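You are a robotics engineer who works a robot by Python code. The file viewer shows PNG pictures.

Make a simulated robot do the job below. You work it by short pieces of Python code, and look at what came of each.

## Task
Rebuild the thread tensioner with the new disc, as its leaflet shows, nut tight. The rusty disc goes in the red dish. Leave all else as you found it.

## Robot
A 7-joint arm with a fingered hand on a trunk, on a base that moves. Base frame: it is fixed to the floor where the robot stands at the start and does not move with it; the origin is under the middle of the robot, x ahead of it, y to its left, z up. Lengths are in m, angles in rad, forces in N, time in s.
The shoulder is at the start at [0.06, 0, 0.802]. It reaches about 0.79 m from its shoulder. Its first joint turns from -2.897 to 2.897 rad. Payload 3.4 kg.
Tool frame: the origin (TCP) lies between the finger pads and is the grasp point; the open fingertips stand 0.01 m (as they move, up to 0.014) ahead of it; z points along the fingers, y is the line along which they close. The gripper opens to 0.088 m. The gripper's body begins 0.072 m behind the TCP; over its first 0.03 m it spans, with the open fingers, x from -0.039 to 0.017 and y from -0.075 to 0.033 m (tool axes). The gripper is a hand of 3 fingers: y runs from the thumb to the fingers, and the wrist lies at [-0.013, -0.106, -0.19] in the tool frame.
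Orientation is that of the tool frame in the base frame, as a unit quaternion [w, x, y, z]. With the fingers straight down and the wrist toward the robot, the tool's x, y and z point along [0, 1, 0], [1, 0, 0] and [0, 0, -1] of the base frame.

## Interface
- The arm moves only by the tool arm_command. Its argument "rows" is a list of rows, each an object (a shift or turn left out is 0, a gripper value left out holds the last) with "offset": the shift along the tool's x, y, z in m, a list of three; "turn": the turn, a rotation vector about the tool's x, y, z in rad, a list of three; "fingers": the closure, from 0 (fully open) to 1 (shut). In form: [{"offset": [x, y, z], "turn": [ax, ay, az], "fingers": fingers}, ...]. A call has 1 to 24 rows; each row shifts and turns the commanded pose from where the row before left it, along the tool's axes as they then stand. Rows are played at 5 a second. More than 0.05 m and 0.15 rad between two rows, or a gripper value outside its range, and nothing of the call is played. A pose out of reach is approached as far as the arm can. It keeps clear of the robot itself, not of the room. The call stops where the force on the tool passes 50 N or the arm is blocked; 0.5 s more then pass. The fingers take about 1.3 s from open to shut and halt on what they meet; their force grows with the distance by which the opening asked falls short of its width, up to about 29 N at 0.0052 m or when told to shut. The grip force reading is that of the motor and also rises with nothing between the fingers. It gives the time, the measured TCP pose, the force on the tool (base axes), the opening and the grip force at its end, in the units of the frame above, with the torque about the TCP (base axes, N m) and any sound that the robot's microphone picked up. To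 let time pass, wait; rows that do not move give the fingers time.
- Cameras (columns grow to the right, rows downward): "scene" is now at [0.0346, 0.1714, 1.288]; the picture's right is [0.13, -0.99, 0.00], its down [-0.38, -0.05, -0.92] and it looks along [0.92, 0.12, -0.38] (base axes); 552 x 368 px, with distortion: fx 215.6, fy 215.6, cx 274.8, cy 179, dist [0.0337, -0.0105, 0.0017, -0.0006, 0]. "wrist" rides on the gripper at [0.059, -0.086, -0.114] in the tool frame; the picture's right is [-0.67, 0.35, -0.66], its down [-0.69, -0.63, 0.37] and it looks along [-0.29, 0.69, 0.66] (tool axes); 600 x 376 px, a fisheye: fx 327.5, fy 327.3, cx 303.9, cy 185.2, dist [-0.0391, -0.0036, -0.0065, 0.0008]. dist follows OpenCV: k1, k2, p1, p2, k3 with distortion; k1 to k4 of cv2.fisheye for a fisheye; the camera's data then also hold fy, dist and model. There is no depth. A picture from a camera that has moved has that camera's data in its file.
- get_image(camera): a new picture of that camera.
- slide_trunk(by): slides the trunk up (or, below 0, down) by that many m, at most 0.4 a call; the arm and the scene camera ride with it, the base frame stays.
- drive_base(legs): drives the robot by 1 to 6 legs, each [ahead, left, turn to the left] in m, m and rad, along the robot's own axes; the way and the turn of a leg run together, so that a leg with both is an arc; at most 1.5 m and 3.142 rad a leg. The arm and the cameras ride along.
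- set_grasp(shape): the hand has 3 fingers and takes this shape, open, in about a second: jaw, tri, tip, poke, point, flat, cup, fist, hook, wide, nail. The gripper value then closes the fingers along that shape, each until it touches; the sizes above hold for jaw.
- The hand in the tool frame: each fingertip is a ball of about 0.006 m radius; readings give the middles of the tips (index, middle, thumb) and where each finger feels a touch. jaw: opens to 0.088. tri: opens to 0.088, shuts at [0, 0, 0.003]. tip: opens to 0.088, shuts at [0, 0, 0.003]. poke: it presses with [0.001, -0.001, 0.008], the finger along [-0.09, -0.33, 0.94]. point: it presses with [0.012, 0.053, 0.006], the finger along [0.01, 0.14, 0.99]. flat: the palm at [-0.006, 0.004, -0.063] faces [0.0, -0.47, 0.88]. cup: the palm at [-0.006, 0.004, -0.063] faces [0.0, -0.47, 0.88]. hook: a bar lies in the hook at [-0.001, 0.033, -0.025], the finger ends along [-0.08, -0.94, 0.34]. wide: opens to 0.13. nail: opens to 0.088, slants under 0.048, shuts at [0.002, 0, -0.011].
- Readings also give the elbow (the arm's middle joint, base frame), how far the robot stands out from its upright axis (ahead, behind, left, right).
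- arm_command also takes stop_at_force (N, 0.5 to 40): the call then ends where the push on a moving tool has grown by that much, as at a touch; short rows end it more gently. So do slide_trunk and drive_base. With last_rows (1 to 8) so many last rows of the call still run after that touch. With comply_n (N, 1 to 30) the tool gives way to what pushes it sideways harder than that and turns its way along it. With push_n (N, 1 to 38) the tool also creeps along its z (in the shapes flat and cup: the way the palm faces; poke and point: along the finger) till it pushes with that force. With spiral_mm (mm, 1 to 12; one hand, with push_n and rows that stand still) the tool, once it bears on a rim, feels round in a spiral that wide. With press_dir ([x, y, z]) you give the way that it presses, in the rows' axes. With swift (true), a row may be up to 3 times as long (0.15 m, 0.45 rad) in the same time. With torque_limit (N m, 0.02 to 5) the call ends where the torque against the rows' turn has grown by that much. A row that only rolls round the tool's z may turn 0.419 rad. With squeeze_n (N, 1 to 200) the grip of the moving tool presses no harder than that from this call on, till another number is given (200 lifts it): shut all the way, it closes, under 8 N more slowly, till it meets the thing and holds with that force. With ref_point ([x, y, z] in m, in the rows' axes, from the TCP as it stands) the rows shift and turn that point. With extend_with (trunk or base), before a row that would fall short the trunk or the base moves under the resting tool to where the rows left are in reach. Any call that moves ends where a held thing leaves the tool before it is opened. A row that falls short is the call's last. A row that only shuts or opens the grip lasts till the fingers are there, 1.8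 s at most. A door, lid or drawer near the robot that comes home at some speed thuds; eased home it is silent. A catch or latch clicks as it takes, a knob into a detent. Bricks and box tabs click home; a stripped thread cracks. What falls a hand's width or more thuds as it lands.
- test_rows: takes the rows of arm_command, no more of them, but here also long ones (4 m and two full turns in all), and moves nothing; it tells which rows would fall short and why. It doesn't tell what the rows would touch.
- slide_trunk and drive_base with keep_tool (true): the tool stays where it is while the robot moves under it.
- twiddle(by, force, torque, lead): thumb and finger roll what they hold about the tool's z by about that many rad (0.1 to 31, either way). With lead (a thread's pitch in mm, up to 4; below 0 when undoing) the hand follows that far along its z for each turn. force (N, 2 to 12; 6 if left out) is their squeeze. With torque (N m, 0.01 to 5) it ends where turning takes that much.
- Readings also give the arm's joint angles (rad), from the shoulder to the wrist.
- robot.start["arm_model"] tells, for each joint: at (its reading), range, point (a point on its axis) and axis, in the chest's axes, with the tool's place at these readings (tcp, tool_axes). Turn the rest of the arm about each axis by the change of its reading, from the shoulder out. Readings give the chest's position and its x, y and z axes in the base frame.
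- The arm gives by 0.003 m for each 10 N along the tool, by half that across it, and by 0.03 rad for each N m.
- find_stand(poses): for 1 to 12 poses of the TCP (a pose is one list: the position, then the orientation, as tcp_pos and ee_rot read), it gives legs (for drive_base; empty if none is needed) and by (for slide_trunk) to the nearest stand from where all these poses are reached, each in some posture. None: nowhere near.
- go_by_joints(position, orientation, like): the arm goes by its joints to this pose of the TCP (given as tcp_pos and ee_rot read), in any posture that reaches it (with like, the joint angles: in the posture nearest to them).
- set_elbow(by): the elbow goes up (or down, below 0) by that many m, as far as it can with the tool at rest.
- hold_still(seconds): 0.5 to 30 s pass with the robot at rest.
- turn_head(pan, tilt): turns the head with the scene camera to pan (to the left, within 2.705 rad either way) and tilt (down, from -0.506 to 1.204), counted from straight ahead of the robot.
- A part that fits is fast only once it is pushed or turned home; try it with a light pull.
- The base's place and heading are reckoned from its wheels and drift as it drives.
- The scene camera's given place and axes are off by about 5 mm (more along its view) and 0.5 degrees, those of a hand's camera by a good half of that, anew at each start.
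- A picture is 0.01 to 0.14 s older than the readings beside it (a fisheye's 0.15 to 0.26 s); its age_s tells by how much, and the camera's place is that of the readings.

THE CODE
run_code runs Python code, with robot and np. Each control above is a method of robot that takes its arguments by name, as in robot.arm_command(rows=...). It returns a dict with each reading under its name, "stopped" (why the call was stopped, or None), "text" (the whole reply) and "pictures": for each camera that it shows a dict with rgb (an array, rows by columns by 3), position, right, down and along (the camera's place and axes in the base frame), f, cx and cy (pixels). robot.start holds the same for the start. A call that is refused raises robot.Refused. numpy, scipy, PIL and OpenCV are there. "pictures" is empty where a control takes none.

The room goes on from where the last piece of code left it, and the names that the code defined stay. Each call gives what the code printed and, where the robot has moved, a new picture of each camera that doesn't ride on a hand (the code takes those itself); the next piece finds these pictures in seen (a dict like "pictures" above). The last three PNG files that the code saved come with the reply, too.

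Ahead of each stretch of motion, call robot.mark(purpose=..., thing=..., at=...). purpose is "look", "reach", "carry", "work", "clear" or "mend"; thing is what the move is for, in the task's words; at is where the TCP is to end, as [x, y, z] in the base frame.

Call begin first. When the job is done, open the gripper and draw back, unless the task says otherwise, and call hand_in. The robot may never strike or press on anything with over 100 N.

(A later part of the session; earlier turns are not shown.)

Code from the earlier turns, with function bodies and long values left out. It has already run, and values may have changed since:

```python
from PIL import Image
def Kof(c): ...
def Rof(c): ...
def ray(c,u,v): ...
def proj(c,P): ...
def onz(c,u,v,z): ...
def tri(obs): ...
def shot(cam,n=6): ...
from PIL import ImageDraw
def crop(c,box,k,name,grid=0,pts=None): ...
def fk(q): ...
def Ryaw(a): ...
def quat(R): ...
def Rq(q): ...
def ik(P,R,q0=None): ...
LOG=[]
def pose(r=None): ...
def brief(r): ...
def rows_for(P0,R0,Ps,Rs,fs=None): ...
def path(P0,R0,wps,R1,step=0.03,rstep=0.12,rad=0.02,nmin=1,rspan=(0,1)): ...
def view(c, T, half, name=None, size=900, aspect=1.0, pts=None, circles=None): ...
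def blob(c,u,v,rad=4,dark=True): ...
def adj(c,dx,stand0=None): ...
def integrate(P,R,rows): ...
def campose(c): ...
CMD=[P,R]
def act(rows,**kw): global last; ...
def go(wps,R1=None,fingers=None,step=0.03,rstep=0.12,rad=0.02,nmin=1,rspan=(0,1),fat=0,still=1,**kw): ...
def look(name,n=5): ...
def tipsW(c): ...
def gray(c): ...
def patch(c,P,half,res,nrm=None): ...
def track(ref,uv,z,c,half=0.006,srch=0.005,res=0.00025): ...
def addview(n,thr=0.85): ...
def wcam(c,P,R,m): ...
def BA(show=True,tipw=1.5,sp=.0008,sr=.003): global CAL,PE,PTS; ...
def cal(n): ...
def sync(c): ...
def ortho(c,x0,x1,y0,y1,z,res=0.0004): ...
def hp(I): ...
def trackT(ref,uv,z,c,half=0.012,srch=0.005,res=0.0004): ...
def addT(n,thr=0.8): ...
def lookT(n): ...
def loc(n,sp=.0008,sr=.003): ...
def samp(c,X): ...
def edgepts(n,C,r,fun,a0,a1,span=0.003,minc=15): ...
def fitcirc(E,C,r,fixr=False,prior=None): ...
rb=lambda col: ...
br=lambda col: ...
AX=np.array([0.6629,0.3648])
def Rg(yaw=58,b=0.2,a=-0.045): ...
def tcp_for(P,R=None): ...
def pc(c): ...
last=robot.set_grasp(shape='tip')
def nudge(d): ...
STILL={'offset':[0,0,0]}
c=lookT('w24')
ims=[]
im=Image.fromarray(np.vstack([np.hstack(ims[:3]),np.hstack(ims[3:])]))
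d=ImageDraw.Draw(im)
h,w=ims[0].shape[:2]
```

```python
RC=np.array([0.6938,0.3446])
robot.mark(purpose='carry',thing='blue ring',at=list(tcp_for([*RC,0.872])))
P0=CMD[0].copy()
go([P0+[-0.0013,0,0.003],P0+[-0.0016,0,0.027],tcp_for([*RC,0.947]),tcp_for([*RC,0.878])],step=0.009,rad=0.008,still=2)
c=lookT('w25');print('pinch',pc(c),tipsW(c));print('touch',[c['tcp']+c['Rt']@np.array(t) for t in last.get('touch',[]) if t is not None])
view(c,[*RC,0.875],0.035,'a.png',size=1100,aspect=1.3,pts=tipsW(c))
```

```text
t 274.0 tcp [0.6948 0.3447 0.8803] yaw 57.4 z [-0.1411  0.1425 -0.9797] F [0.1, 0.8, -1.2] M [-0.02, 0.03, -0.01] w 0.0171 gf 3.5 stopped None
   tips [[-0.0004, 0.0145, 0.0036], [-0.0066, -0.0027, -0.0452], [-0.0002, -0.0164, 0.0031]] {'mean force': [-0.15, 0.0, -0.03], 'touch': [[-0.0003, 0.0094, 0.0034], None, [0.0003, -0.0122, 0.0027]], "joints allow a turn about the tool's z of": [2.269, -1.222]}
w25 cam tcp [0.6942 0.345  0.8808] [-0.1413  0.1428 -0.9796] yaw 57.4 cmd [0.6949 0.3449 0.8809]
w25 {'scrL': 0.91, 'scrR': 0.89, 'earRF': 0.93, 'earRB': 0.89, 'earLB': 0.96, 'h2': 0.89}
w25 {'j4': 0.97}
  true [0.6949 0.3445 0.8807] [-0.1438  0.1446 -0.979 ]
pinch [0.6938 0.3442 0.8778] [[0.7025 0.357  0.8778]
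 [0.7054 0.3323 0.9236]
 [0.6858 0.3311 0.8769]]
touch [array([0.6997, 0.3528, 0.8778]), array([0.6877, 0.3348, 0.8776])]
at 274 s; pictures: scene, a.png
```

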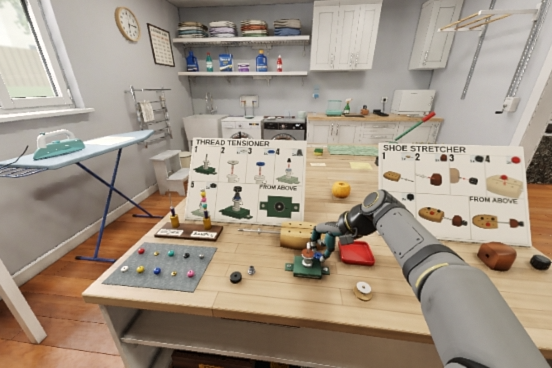

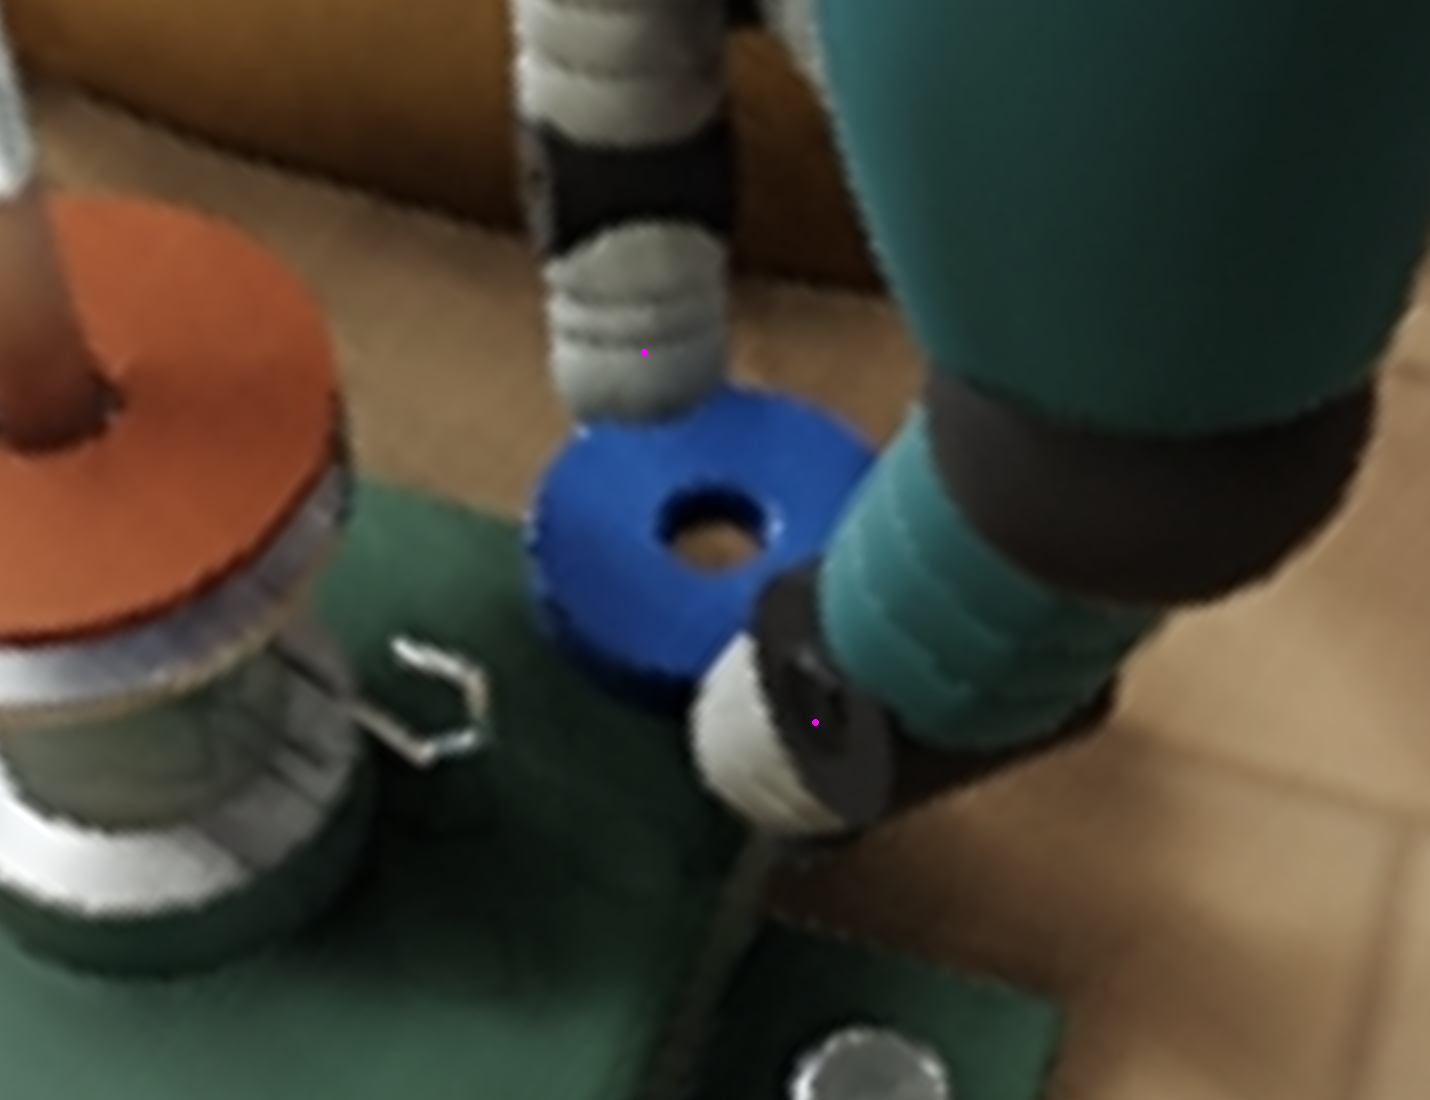

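```python
def touchdown(dz,n,F=2.0,side=(0,0)):
    P0,R0=CMD[0].copy(),CMD[1].copy()
    rows=[nudge([side[0]/2,side[1]/2,-dz])]*2+[nudge([0,0,-dz])]*(n-2)
    global last
    r=robot.arm_command(rows=rows,stop_at_force=F);last=r;LOG.append((rows,{'stop_at_force':F},{k:v for k,v in r.items() if k!='pictures'}));brief(r)
    if r['stopped'] is None: CMD[:]=integrate(P0,R0,rows)
    else: CMD[:]=[np.array([P0[0]+side[0],P0[1]+side[1],r['tcp_pos'][2]]),R0]
    return r
r=touchdown(0.001,9,1.8,side=(-0.0004,0.0006))
c=lookT('w26');print('pinch',pc(c),tipsW(c))
view(c,[*RC,0.871],0.03,'a.png',size=1100,aspect=1.3,pts=tipsW(c),circles=[([*RC,0.871],0.012),([*RC,0.871],0.004)])
```

```text
t 276.4 tcp [0.6934 0.3448 0.8738] yaw 57.4 z [-0.1411  0.1425 -0.9797] F [0.3, -1.0, 1.6] M [-0.02, 0.03, 0.02] w 0.0173 gf 2.7 stopped stopped in row 9: the force on the tool changed by as much as was asked; the commanded pose now lies on the row's line, as far along as the tool got
   tips [[-0.0004, 0.0145, 0.0036], [-0.0066, -0.0027, -0.0452], [-0.0002, -0.0164, 0.0031]] {'touch': [[0.0002, 0.0102, 0.0035], None, [0.0012, -0.0128, 0.0038]], "joints allow a turn about the tool's z of": [2.269, -1.222], 'stopped in row 9': "the force on the tool changed by as much as was asked; the commanded pose now lies on the row's line, as far along as the tool got"}
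w26 cam tcp [0.6952 0.3455 0.8749] [-0.1416  0.1436 -0.9795] yaw 57.3 cmd [0.6945 0.3455 0.8738]
w26 {'scrL': 0.9, 'scrR': 0.89, 'earRF': 0.93, 'earLB': 0.96, 'h2': 0.89}
w26 {}
  true [0.695  0.3457 0.8733] [-0.142   0.1424 -0.9796]
pinch [0.6939 0.3454 0.8704] [[0.7027 0.3582 0.8704]
 [0.7055 0.3335 0.9162]
 [0.6859 0.3322 0.8695]]
at 276 s; pictures: scene, a.png
```

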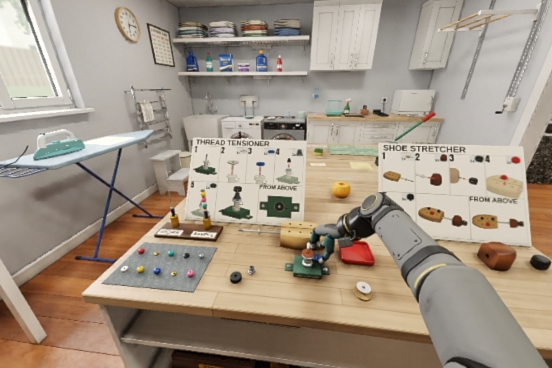

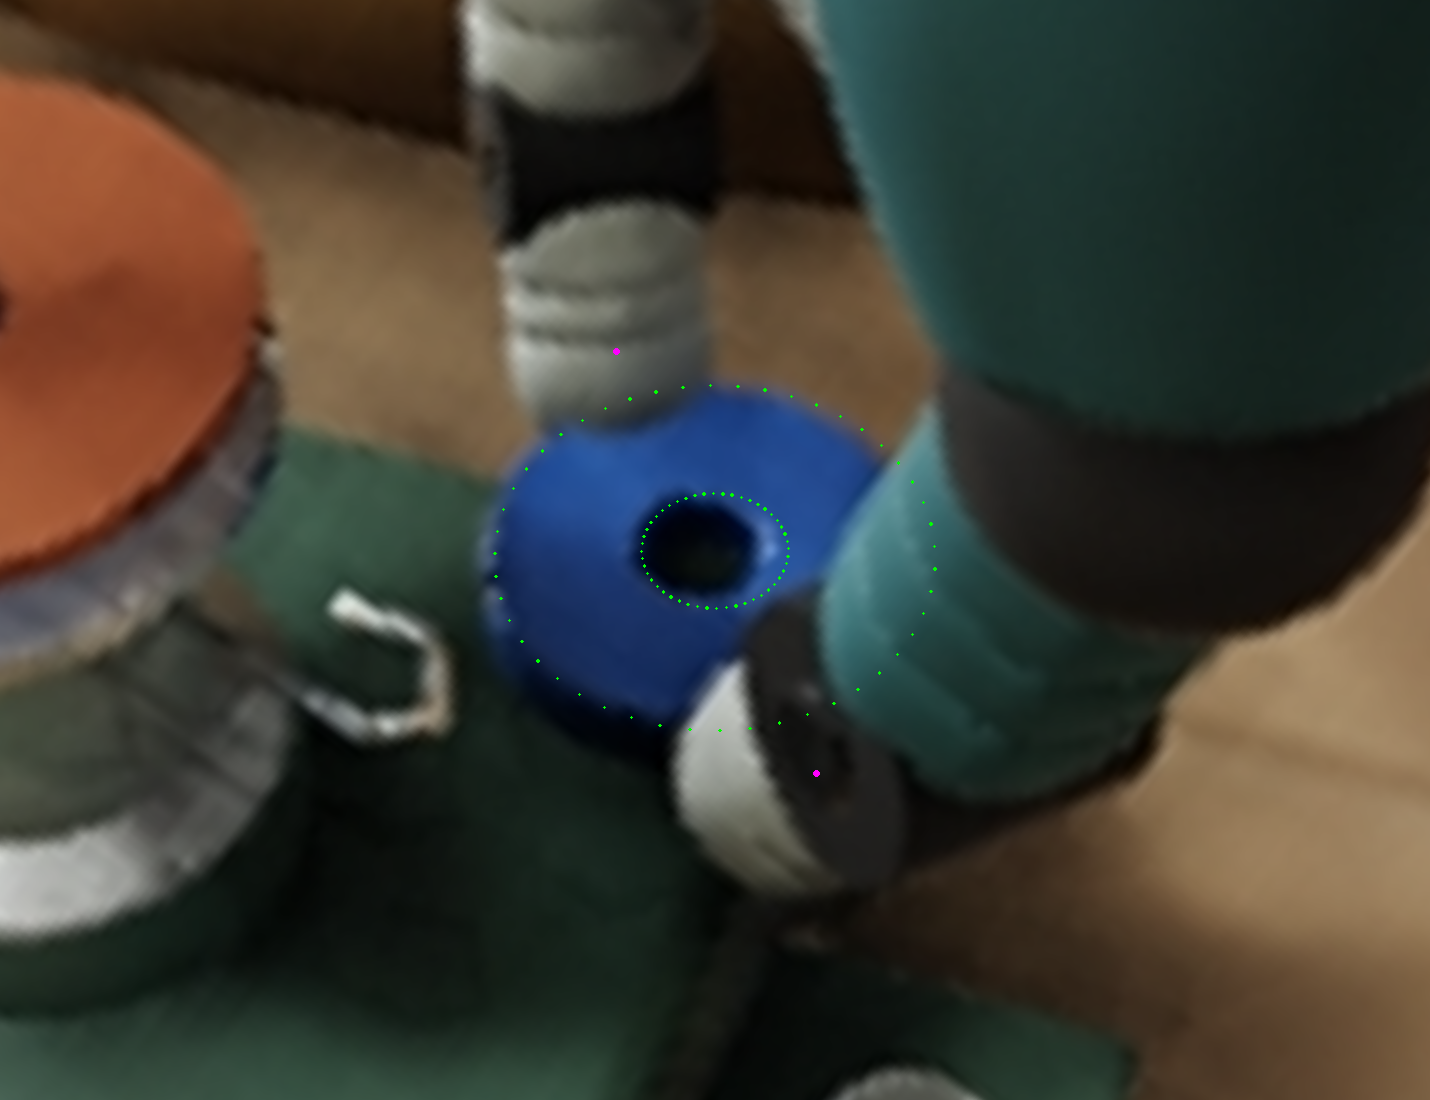

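```python
RING_SET=CMD[0].copy()
robot.mark(purpose='clear',thing='blue ring',at=list(tcp_for([*RC,0.95])))
act([{'fingers':0.74},{'fingers':0.66},{'fingers':0.56}])
c=lookT('w27');print('pinch',pc(c))
view(c,[*RC,0.871],0.03,'a.png',size=1100,aspect=1.3,pts=tipsW(c),circles=[([*RC,0.871],0.012),([*RC,0.871],0.004)])
```

```text
t 278.5 tcp [0.6933 0.3451 0.8733] yaw 57.4 z [-0.1411  0.1425 -0.9797] F [-0.8, 0.3, 0.1] M [0.0, 0.01, 0.0] w 0.0369 gf 0.0 stopped None
   tips [[-0.0002, 0.0262, 0.0044], [-0.0067, -0.004, -0.0399], [0.0, -0.0256, 0.0028]] {'mean force': [0.34, -0.17, 0.76], "joints allow a turn about the tool's z of": [2.269, -1.222]}
w27 cam tcp [0.6951 0.3459 0.8744] [-0.1412  0.1442 -0.9794] yaw 57.3 cmd [0.6945 0.3455 0.8738]
w27 {'scrL': 0.91, 'earRF': 0.92, 'earLB': 0.97}
w27 {}
  true [0.6949 0.3464 0.8728] [-0.1406  0.1419 -0.9798]
pinch [0.6938 0.3461 0.8699]
at 279 s; pictures: scene, a.png
```

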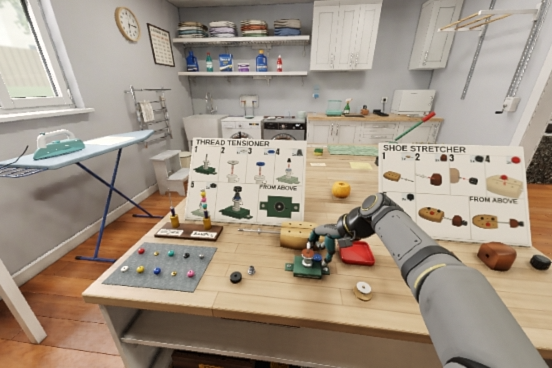

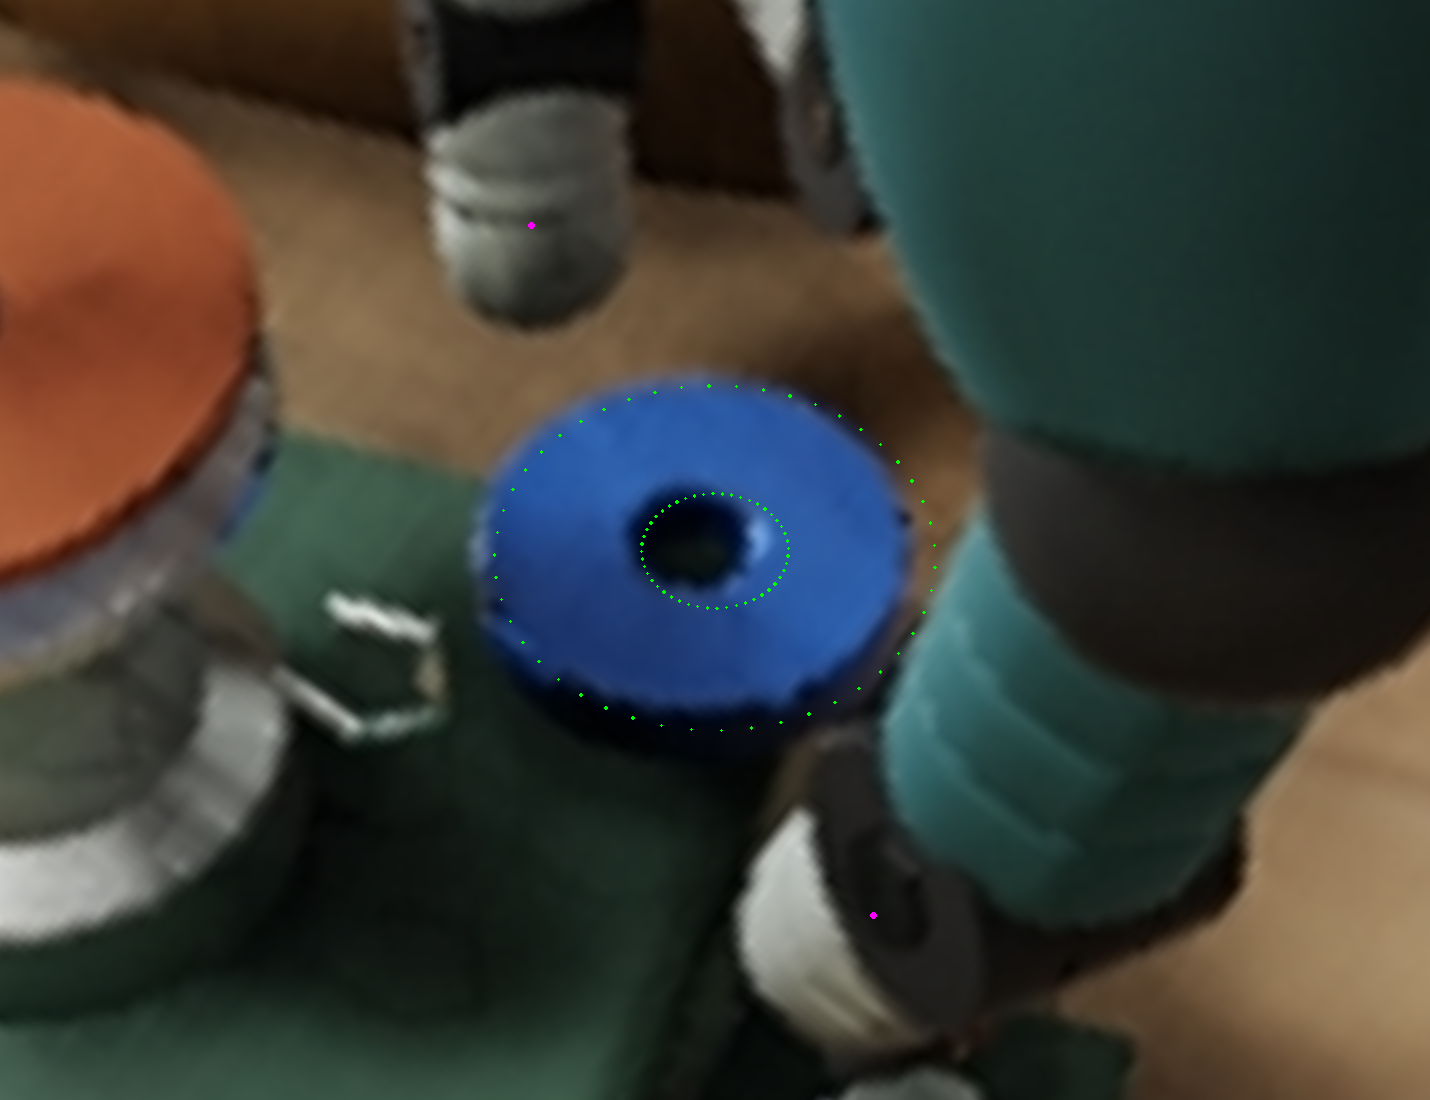

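```python
robot.mark(purpose='reach',thing='rusty disc',at=list(tcp_for([*AX,0.902])))
CMD[0]=np.array([0.6947,0.3457,0.8735])
go([tcp_for([RC[0],RC[1]+0.001,0.918]),tcp_for([*AX,0.918]),tcp_for([*AX,0.9022])],step=0.011,rad=0.012,fingers=0.5,fat=0.3,still=3)
c=lookT('w28');print('pinch',pc(c),tipsW(c))
view(c,[*AX,0.905],0.032,'a.png',size=1100,aspect=1.3,pts=tipsW(c),circles=[([*AX,0.903],0.015),([*AX,0.903],0.004)])
```

```text
t 281.4 tcp [0.6635 0.3655 0.9043] yaw 57.4 z [-0.1411  0.1425 -0.9797] F [0.3, -0.8, 0.4] M [0.04, 0.0, -0.01] w 0.0419 gf 0.0 stopped None
   tips [[-0.0008, 0.0271, 0.004], [-0.0067, -0.004, -0.0399], [0.0002, -0.0293, 0.0033]] {'mean force': [0.05, -0.02, -0.04], "joints allow a turn about the tool's z of": [2.094, -1.222]}
w28 cam tcp [0.6635 0.3669 0.9059] [-0.1418  0.1427 -0.9795] yaw 57.4 cmd [0.664  0.3651 0.9051]
w28 {'scrL': 0.97, 'scrR': 0.93, 'earLB': 0.98, 'mat': 0.98}
w28 {'j0': 0.9, 'j1': 0.82, 'j2': 0.87, 'j4': 0.98}
  true [0.6634 0.3656 0.9054] [-0.1413  0.1449 -0.9793]
pinch [0.6623 0.3653 0.9024] [[0.6782 0.3886 0.9026]
 [0.6725 0.353  0.9429]
 [0.647  0.3416 0.9008]]
at 281 s; pictures: scene, a.png
```

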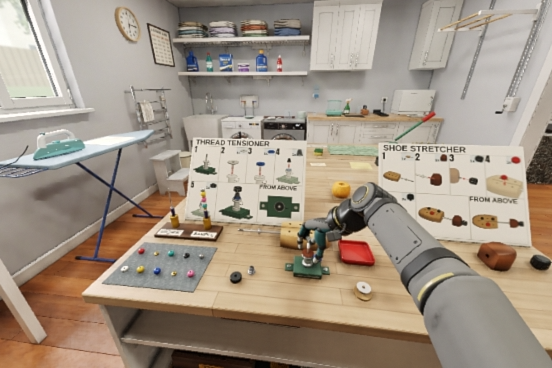

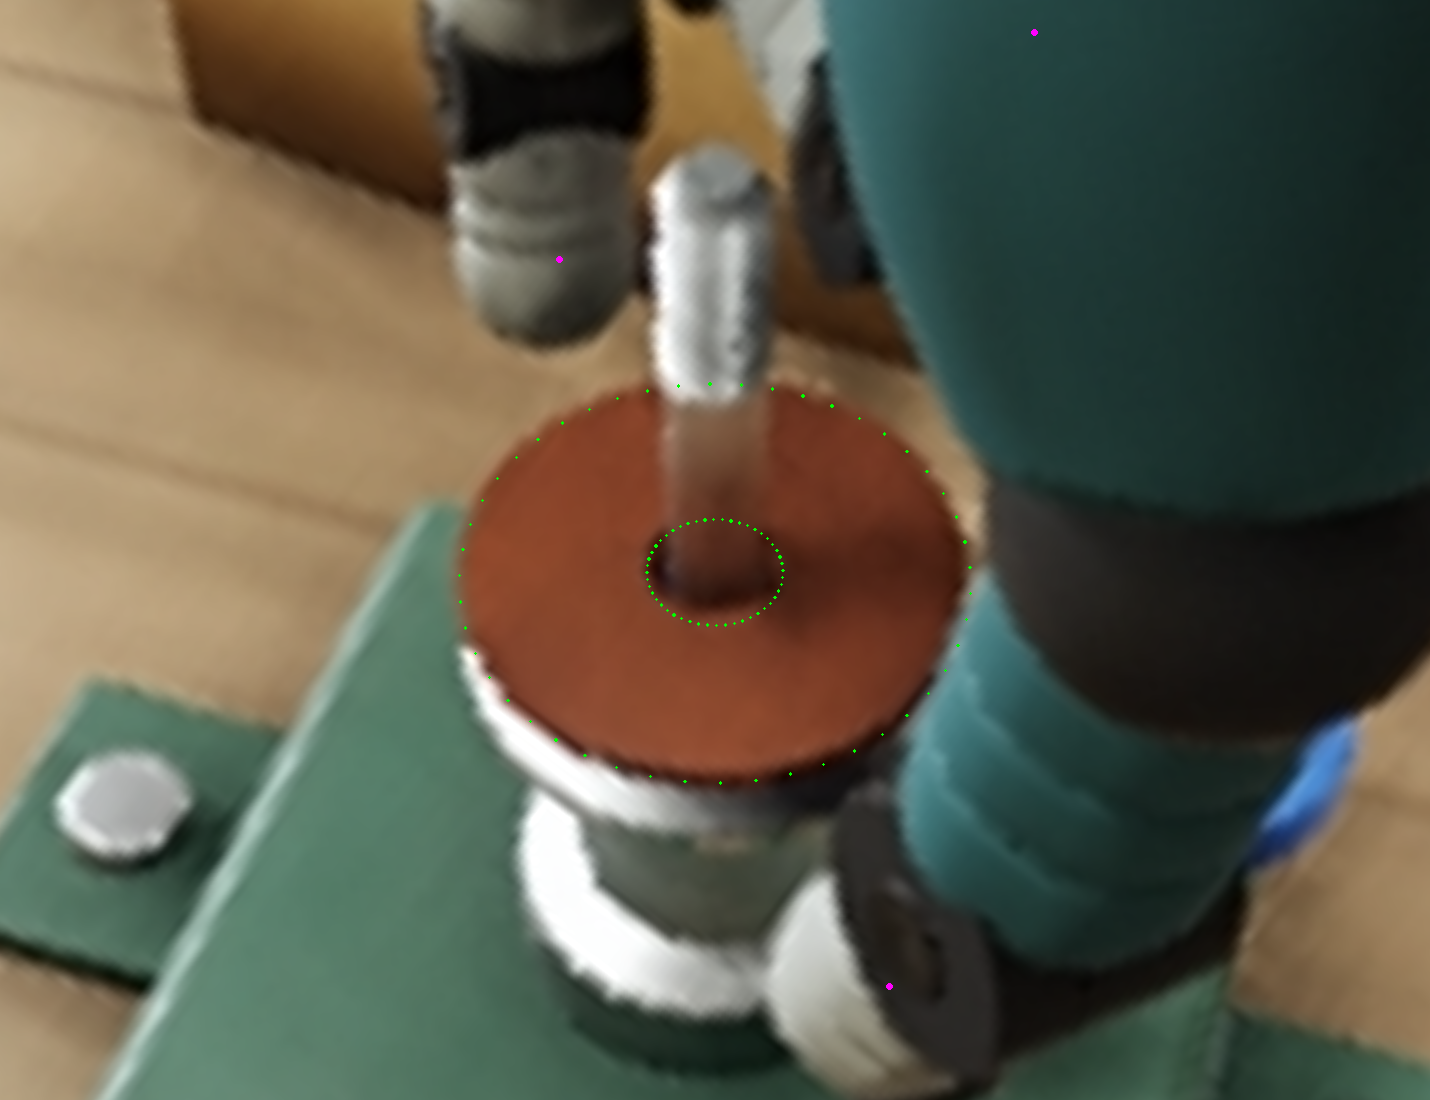

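```python
def touches(c): return [c['tcp']+c['Rt']@np.array(t) for t in last.get('touch',[]) if t is not None]
act([dict(nudge([0.0004,-0.0003,0.0003]),fingers=1.0),STILL,STILL,STILL,STILL,STILL,STILL],squeeze_n=4)
c=lookT('w29');print('pinch',pc(c),tipsW(c));print('touch',touches(c))
view(c,[*AX,0.905],0.028,'a.png',size=1100,aspect=1.3,pts=tipsW(c))
```

```text
t 283.8 tcp [0.6638 0.3658 0.9048] yaw 57.3 z [-0.1409  0.1426 -0.9797] F [1.4, 2.4, 0.4] M [0.01, 0.02, 0.0] w 0.0189 gf 4.3 stopped None
   tips [[-0.0005, 0.0161, 0.0037], [-0.007, -0.0029, -0.0455], [-0.0006, -0.0176, 0.0017]] {'mean force': [0.8, 1.39, 0.5], 'touch': [[-0.0002, 0.0126, 0.0028], None, [-0.0002, -0.0151, 0.0014]], "joints allow a turn about the tool's z of": [2.094, -1.222]}
w29 cam tcp [0.6632 0.3656 0.9067] [-0.1422  0.1436 -0.9794] yaw 57.4 cmd [0.6644 0.3648 0.9054]
w29 {'scrL': 0.96, 'scrR': 0.95, 'earLB': 0.99, 'mat': 0.98}
w29 {'j0': 0.91, 'j1': 0.85, 'j2': 0.91, 'j4': 0.98}
  true [0.6638 0.3657 0.9058] [-0.1416  0.1441 -0.9794]
pinch [0.6627 0.3654 0.9029] [[0.6724 0.3795 0.9029]
 [0.6745 0.3531 0.9489]
 [0.6546 0.3508 0.9033]]
touch [array([0.6704, 0.3766, 0.9036]), array([0.6556, 0.3531, 0.9037])]
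at 284 s; pictures: scene, a.png
```

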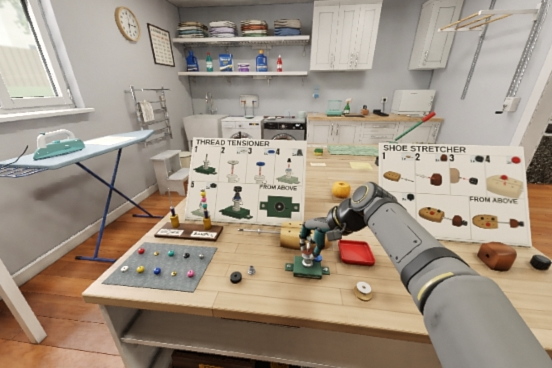

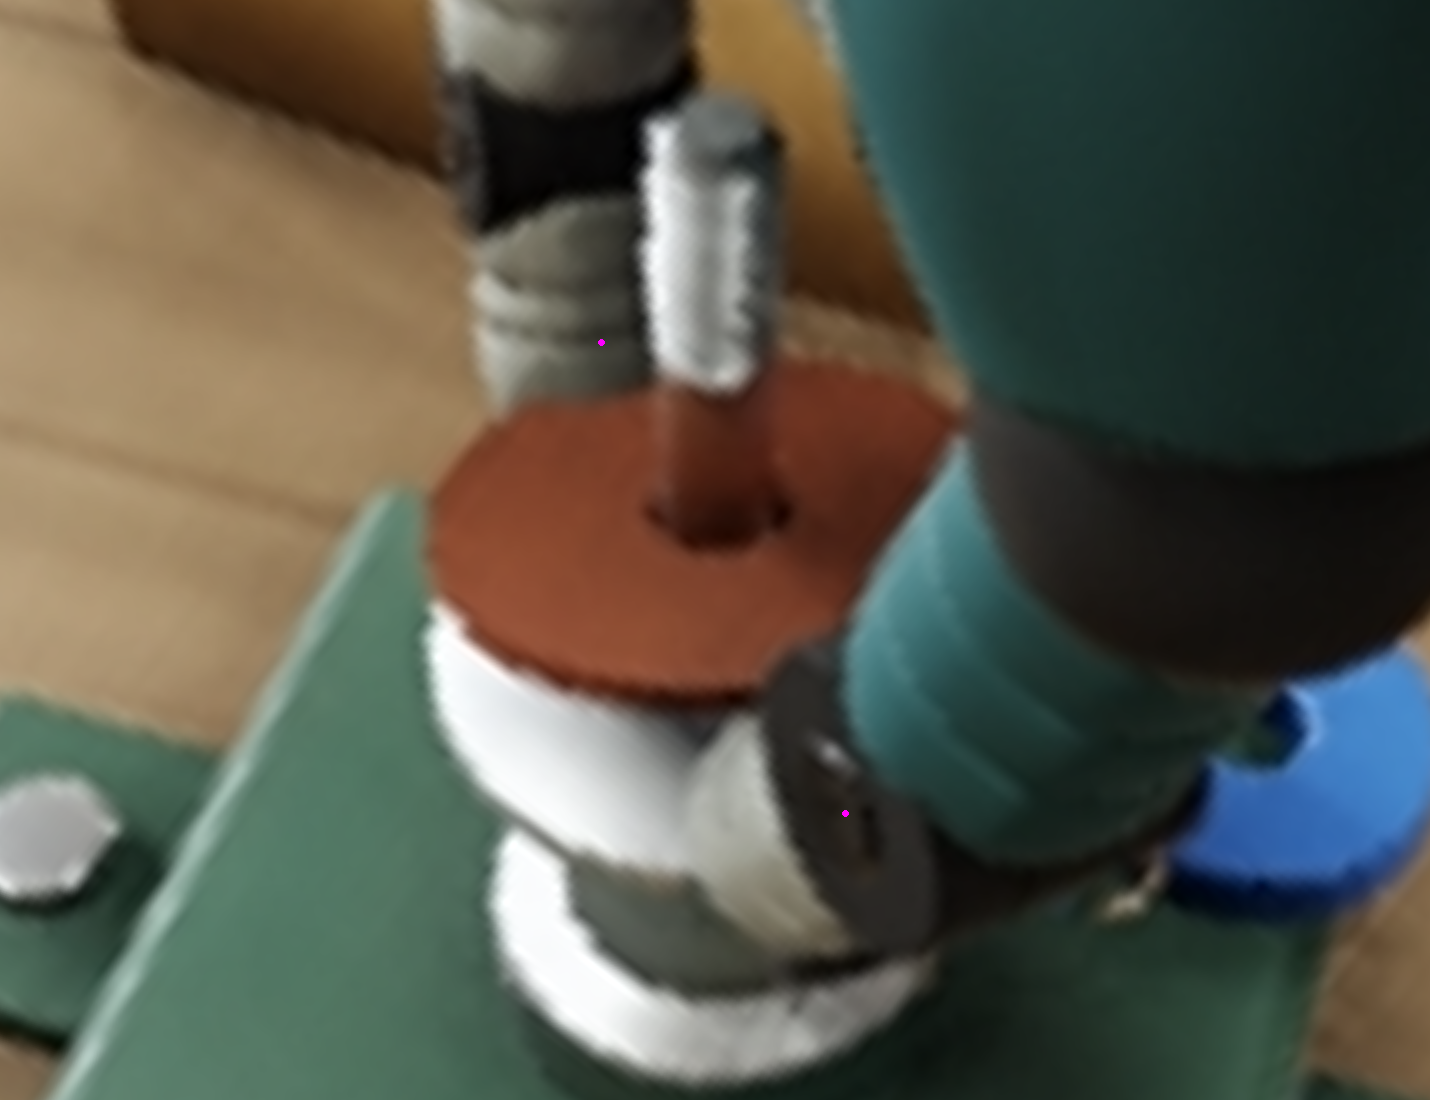

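```python
robot.mark(purpose='mend',thing='rusty disc',at=list(tcp_for([*AX,0.904])))
RG=Rg(a=-0.025)
go(tcp_for([*AX,0.9040]),RG,fingers=0.53,nmin=4,still=3)
c=lookT('w30');print('pinch',pc(c),tipsW(c))
red=lambda col: -(col[:,0]-1.2*col[:,1])
for ns in (['w28'],['w30'],['w25','w27','w28']):
    E=[];E2=[]
    for n in ns:
        far=[(-170,-100),(110,165)] if n in('w28','w30') else [(60,150)]
        for a0,a1 in far: E+=edgepts(n,np.array([*AX,0.9035]),0.015,red,a0,a1,span=0.002,minc=8)
        E+=edgepts(n,np.array([*AX,0.9035]),0.015,lambda col:-col[:,0],-30 if n in('w28','w30') else -10,25 if n in('w28','w30') else 50,span=0.0015,minc=8)
    print(ns,fitcirc(E,[*AX,0.9035],0.015,prior=0.0003),len(E))
view(c,[*AX,0.905],0.028,'a.png',size=1100,aspect=1.3,pts=tipsW(c),circles=[([*AX,0.9035],0.015),([*AX,0.9035],0.004)])
view(cal('w27'),[*AX,0.90],0.022,'b.png',size=1000,aspect=1.3,circles=[([*AX,0.9035],0.015),([*AX,0.8985],0.015)])
```

```text
t 285.3 tcp [0.664  0.3656 0.9066] yaw 57.8 z [-0.1545  0.1252 -0.98  ] F [-0.7, -0.1, -0.1] M [0.02, 0.03, -0.05] w 0.0417 gf 0.2 stopped None
   tips [[0.0002, 0.027, 0.0028], [-0.0069, -0.004, -0.0398], [-0.0004, -0.027, 0.0015]] {'mean force': [0.04, -0.09, -0.02], "joints allow a turn about the tool's z of": [2.094, -1.222]}
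w30 cam tcp [0.6641 0.3663 0.9081] [-0.1549  0.1249 -0.98  ] yaw 57.8 cmd [0.6641 0.3652 0.9069]
w30 {'scrL': 0.98, 'scrR': 0.94, 'earRB': 0.97, 'earLB': 0.99, 'mat': 0.98}
w30 {'j0': 0.9, 'j1': 0.85, 'j2': 0.91, 'j4': 0.97}
  true [0.6641 0.3657 0.907 ] [-0.1548  0.1259 -0.9799]
pinch [0.663  0.3653 0.9041] [[0.6779 0.389  0.905 ]
 [0.6739 0.3537 0.9446]
 [0.6499 0.3428 0.9048]]
['w28'] (array([0.6628, 0.3649, 0.9039, 0.0149]), np.float64(0.0003265665315054899)) 32
['w30'] (array([0.6629, 0.3648, 0.9038, 0.0149]), np.float64(0.00028833071777781966)) 32
['w25', 'w27', 'w28'] (array([0.6629, 0.3649, 0.9036, 0.015 ]), np.float64(0.00028307882167847296)) 86
at 285 s; pictures: scene, a.png, b.png
```

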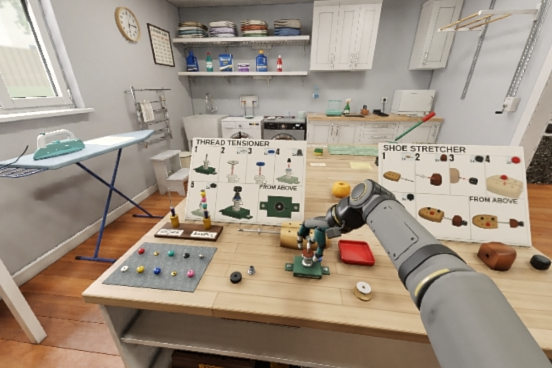

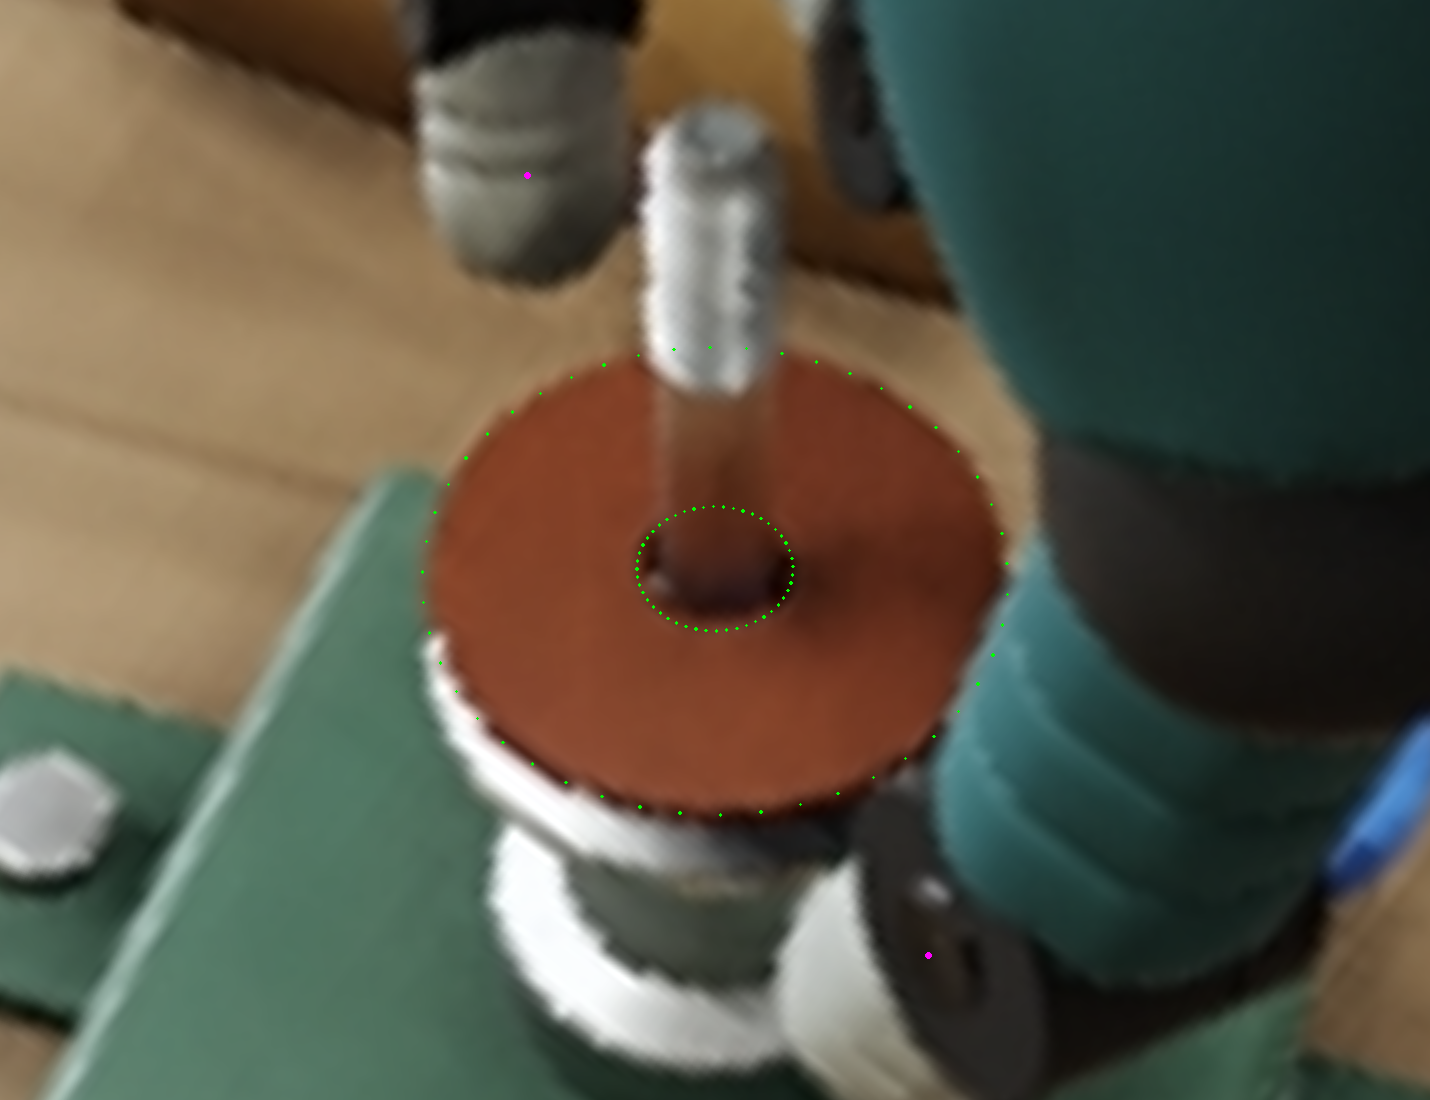

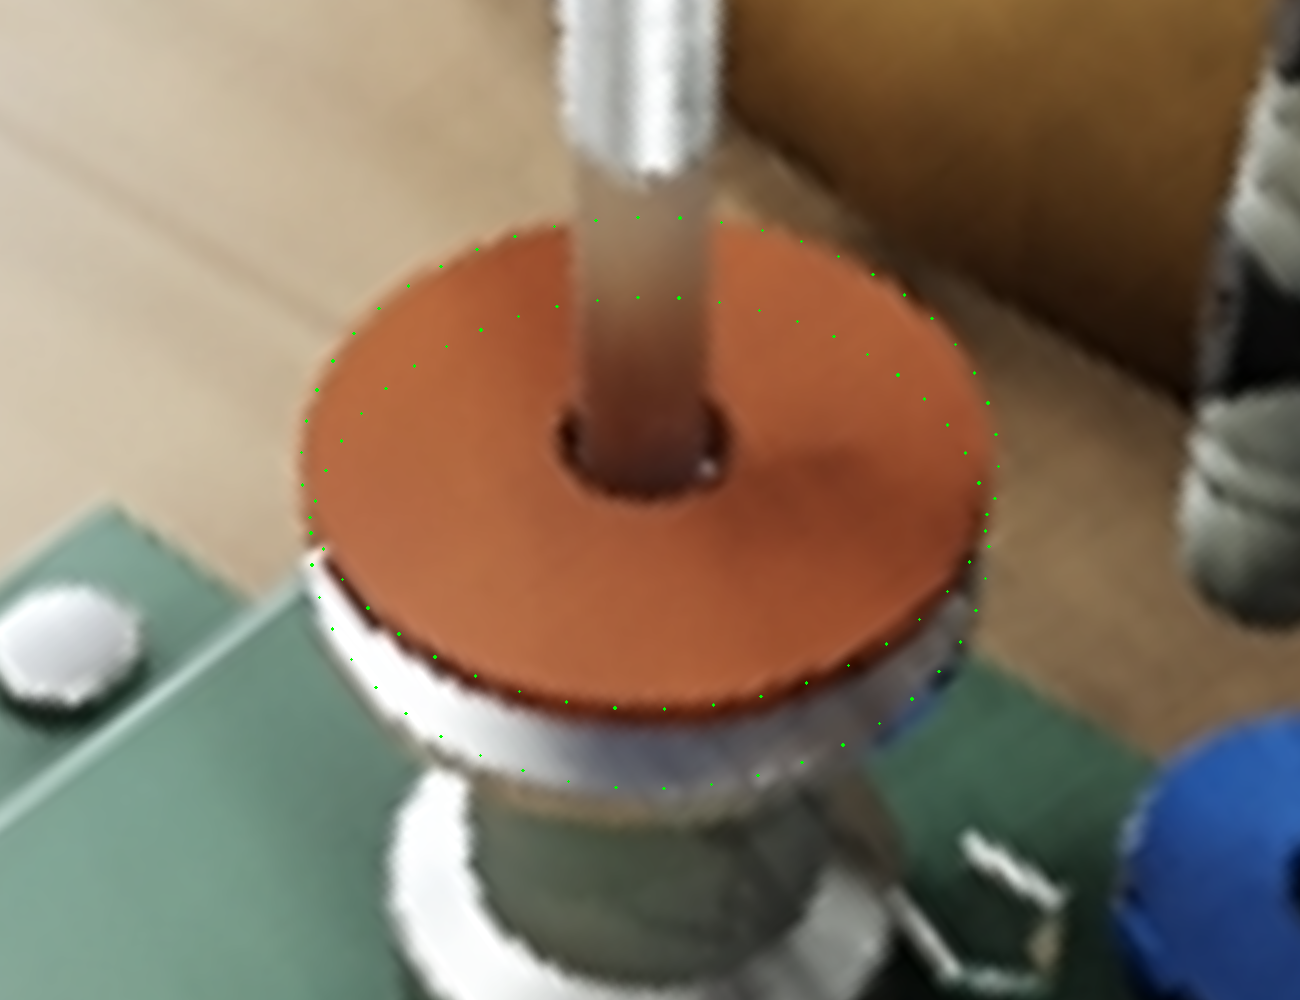

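```python
act([dict(nudge([0,0,-0.0002]),fingers=1.0),STILL,STILL,STILL,STILL,STILL,STILL],squeeze_n=3)
c=lookT('w31');print('pinch',pc(c),tipsW(c));print('touch',touches(c))
view(c,[*AX,0.905],0.028,'a.png',size=1100,aspect=1.3,pts=tipsW(c),circles=[([*AX,0.9037],0.015)])
```

```text
t 287.7 tcp [0.664  0.3654 0.9066] yaw 57.7 z [-0.1544  0.1253 -0.98  ] F [0.3, 0.3, 0.3] M [-0.01, -0.01, 0.01] w 0.0254 gf 3.1 stopped None
   tips [[-0.0004, 0.017, 0.0034], [-0.0067, -0.004, -0.0442], [0.0, -0.0206, 0.0021]] {'mean force': [-0.16, 0.0, 0.07], 'touch': [[0.0003, 0.0128, 0.0041], None, [-0.0002, -0.0153, 0.0026]], "joints allow a turn about the tool's z of": [2.094, -1.222]}
w31 cam tcp [0.6643 0.366  0.9081] [-0.1548  0.1252 -0.98  ] yaw 57.8 cmd [0.6641 0.3652 0.9067]
w31 {'scrL': 0.97, 'scrR': 0.93, 'earRB': 0.97, 'earLB': 0.98, 'mat': 0.98}
w31 {'j0': 0.91, 'j1': 0.86, 'j2': 0.92, 'j4': 0.98}
  true [0.6641 0.3652 0.9068] [-0.1546  0.1258 -0.9799]
pinch [0.6629 0.3648 0.9039] [[0.6729 0.3797 0.9038]
 [0.6743 0.3527 0.9487]
 [0.6528 0.348  0.9043]]
touch [array([0.67  , 0.3766, 0.9032]), array([0.6557, 0.3524, 0.9039])]
at 288 s; pictures: scene, a.png
```

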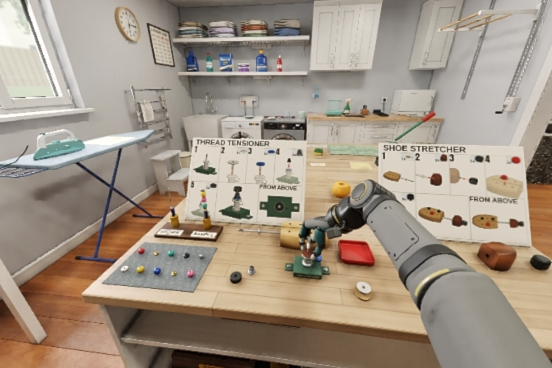

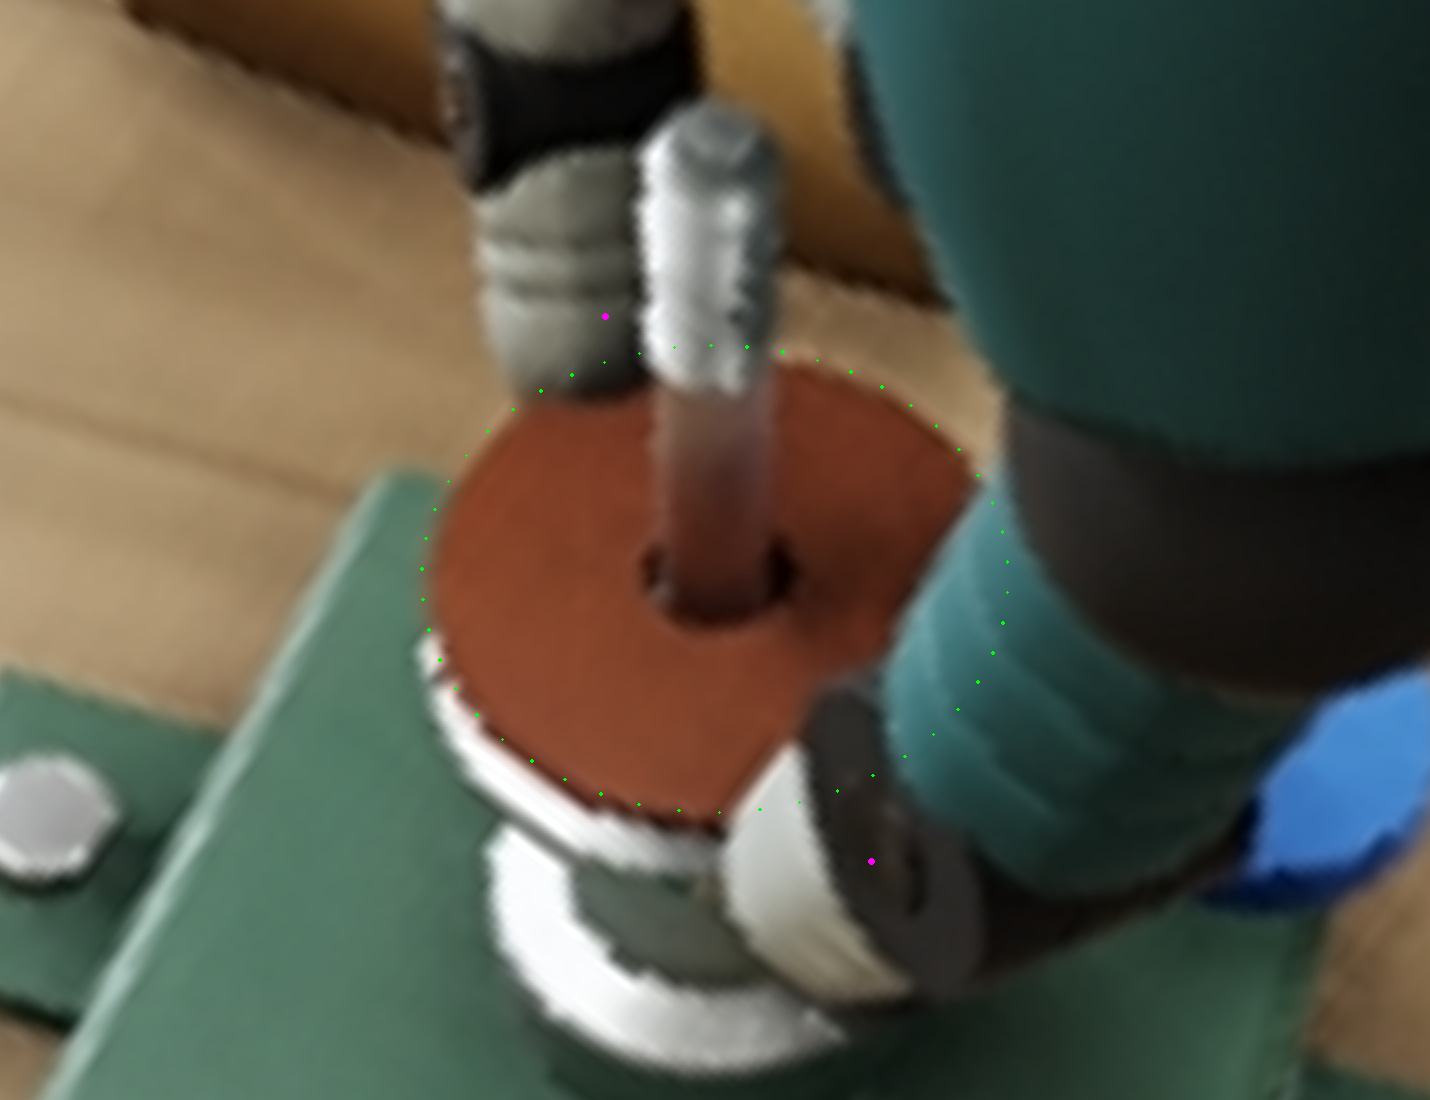

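```python
s1=cal('s1')
D=np.array([onz(s1,u,v,0.863) for u,v in [(337.5,239),(367.5,241),(375.5,263),(341.5,260.5)]]);print(D,D.mean(0))
w0=cal('w0');D0=np.array([onz(w0,u,v,0.863) for u,v in [(234,38.5),(271,66),(256,95),(215,66)]]);print(D0,D0.mean(0))
DISH=(D.mean(0)[:2]+D0.mean(0)[:2])/2
robot.mark(purpose='carry',thing='rusty disc',at=list(tcp_for([*DISH,0.862])))
go(CMD[0]+[-0.0005,0,0.022],step=0.004,still=2)
c=lookT('w32');print('pinch',pc(c),tipsW(c));print('touch',touches(c))
view(c,[*AX,0.918],0.032,'a.png',size=1100,aspect=1.3,pts=tipsW(c),circles=[([*AX,pc(c)[2]-0.0002],0.015)])
```

```text
[[0.8023 0.3102 0.863 ]
 [0.8306 0.2276 0.863 ]
 [0.7451 0.2044 0.863 ]
 [0.7166 0.2858 0.863 ]] [0.7736 0.257  0.863 ]
[[0.8024 0.3094 0.863 ]
 [0.8265 0.2285 0.863 ]
 [0.7378 0.2063 0.863 ]
 [0.7143 0.2836 0.863 ]] [0.7703 0.257  0.863 ]
t 289.7 tcp [0.6621 0.3659 0.9262] yaw 57.7 z [-0.1544  0.1253 -0.98  ] F [-0.3, -0.9, 0.1] M [0.04, -0.03, -0.01] w 0.0208 gf 2.9 stopped stopped in row 8: the held thing left the tool; the commanded pose is now the measured one
   tips [[0.0012, 0.013, 0.002], [-0.007, -0.0028, -0.0453], [0.0002, -0.0153, 0.0014]] {"joints allow a turn about the tool's z of": [1.92, -1.222], 'stopped in row 8': 'the held thing left the tool; the commanded pose is now the measured one'}
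clock: 289.7
tcp_pos: [0.6621, 0.3659, 0.9262]
ee_rot: [-0.092, 0.276, 0.956, 0.039]
force: [-0.3, -0.9, 0.1]
moment: [0.04, -0.03, -0.01]
gripper_width: 0.0208
grip_force: 2.9
shape: tip
fingertips: [[0.0012, 0.013, 0.002], [-0.007, -0.0028, -0.0453], [0.0002, -0.0153, 0.0014]]
joint angles: [-0.07, 0.106, 0.026, 1.414, 0.552, 1.187, -0.648]
elbow: [0.3647, 0.1297, 1.058]
joints allow a turn about the tool's z of: [1.92, -1.222]
trunk travel left (down, up): [-0.275, 0.315]
robot x, y, heading: [0.2497, 0.0837, 0.296]
stands out: [0.526, 0.255, 0.279, 0.255]
chest position: [0.2467, 0.0874, 0.8017]
chest axes: [[0.9564, 0.2922, 0.0003], [-0.2922, 0.9564, -0.0006], [-0.0005, 0.0005, 1.0]]
head pan, tilt: [0.129, 0.393]
stopped in row 8: the held thing left the tool; the commanded pose is now the measured one
w32 cam tcp [0.6617 0.3665 0.925 ] [-0.1557  0.1247 -0.9799] yaw 57.8 cmd [0.6621 0.3659 0.9262]
w32 {'scrL': 0.97, 'scrR': 0.97, 'earLB': 0.99, 'mat': 0.98}
w32 {'j0': 0.93, 'j1': 0.9, 'j2': 0.92, 'j4': 0.97}
  true [0.6628 0.3655 0.9262] [-0.1545  0.1258 -0.98  ]
pinch [0.6617 0.3652 0.9233] [[0.6685 0.3774 0.9248]
 [0.6742 0.3538 0.9692]
 [0.6543 0.3529 0.9245]]
touch []
at 290 s; pictures: scene, a.png
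```

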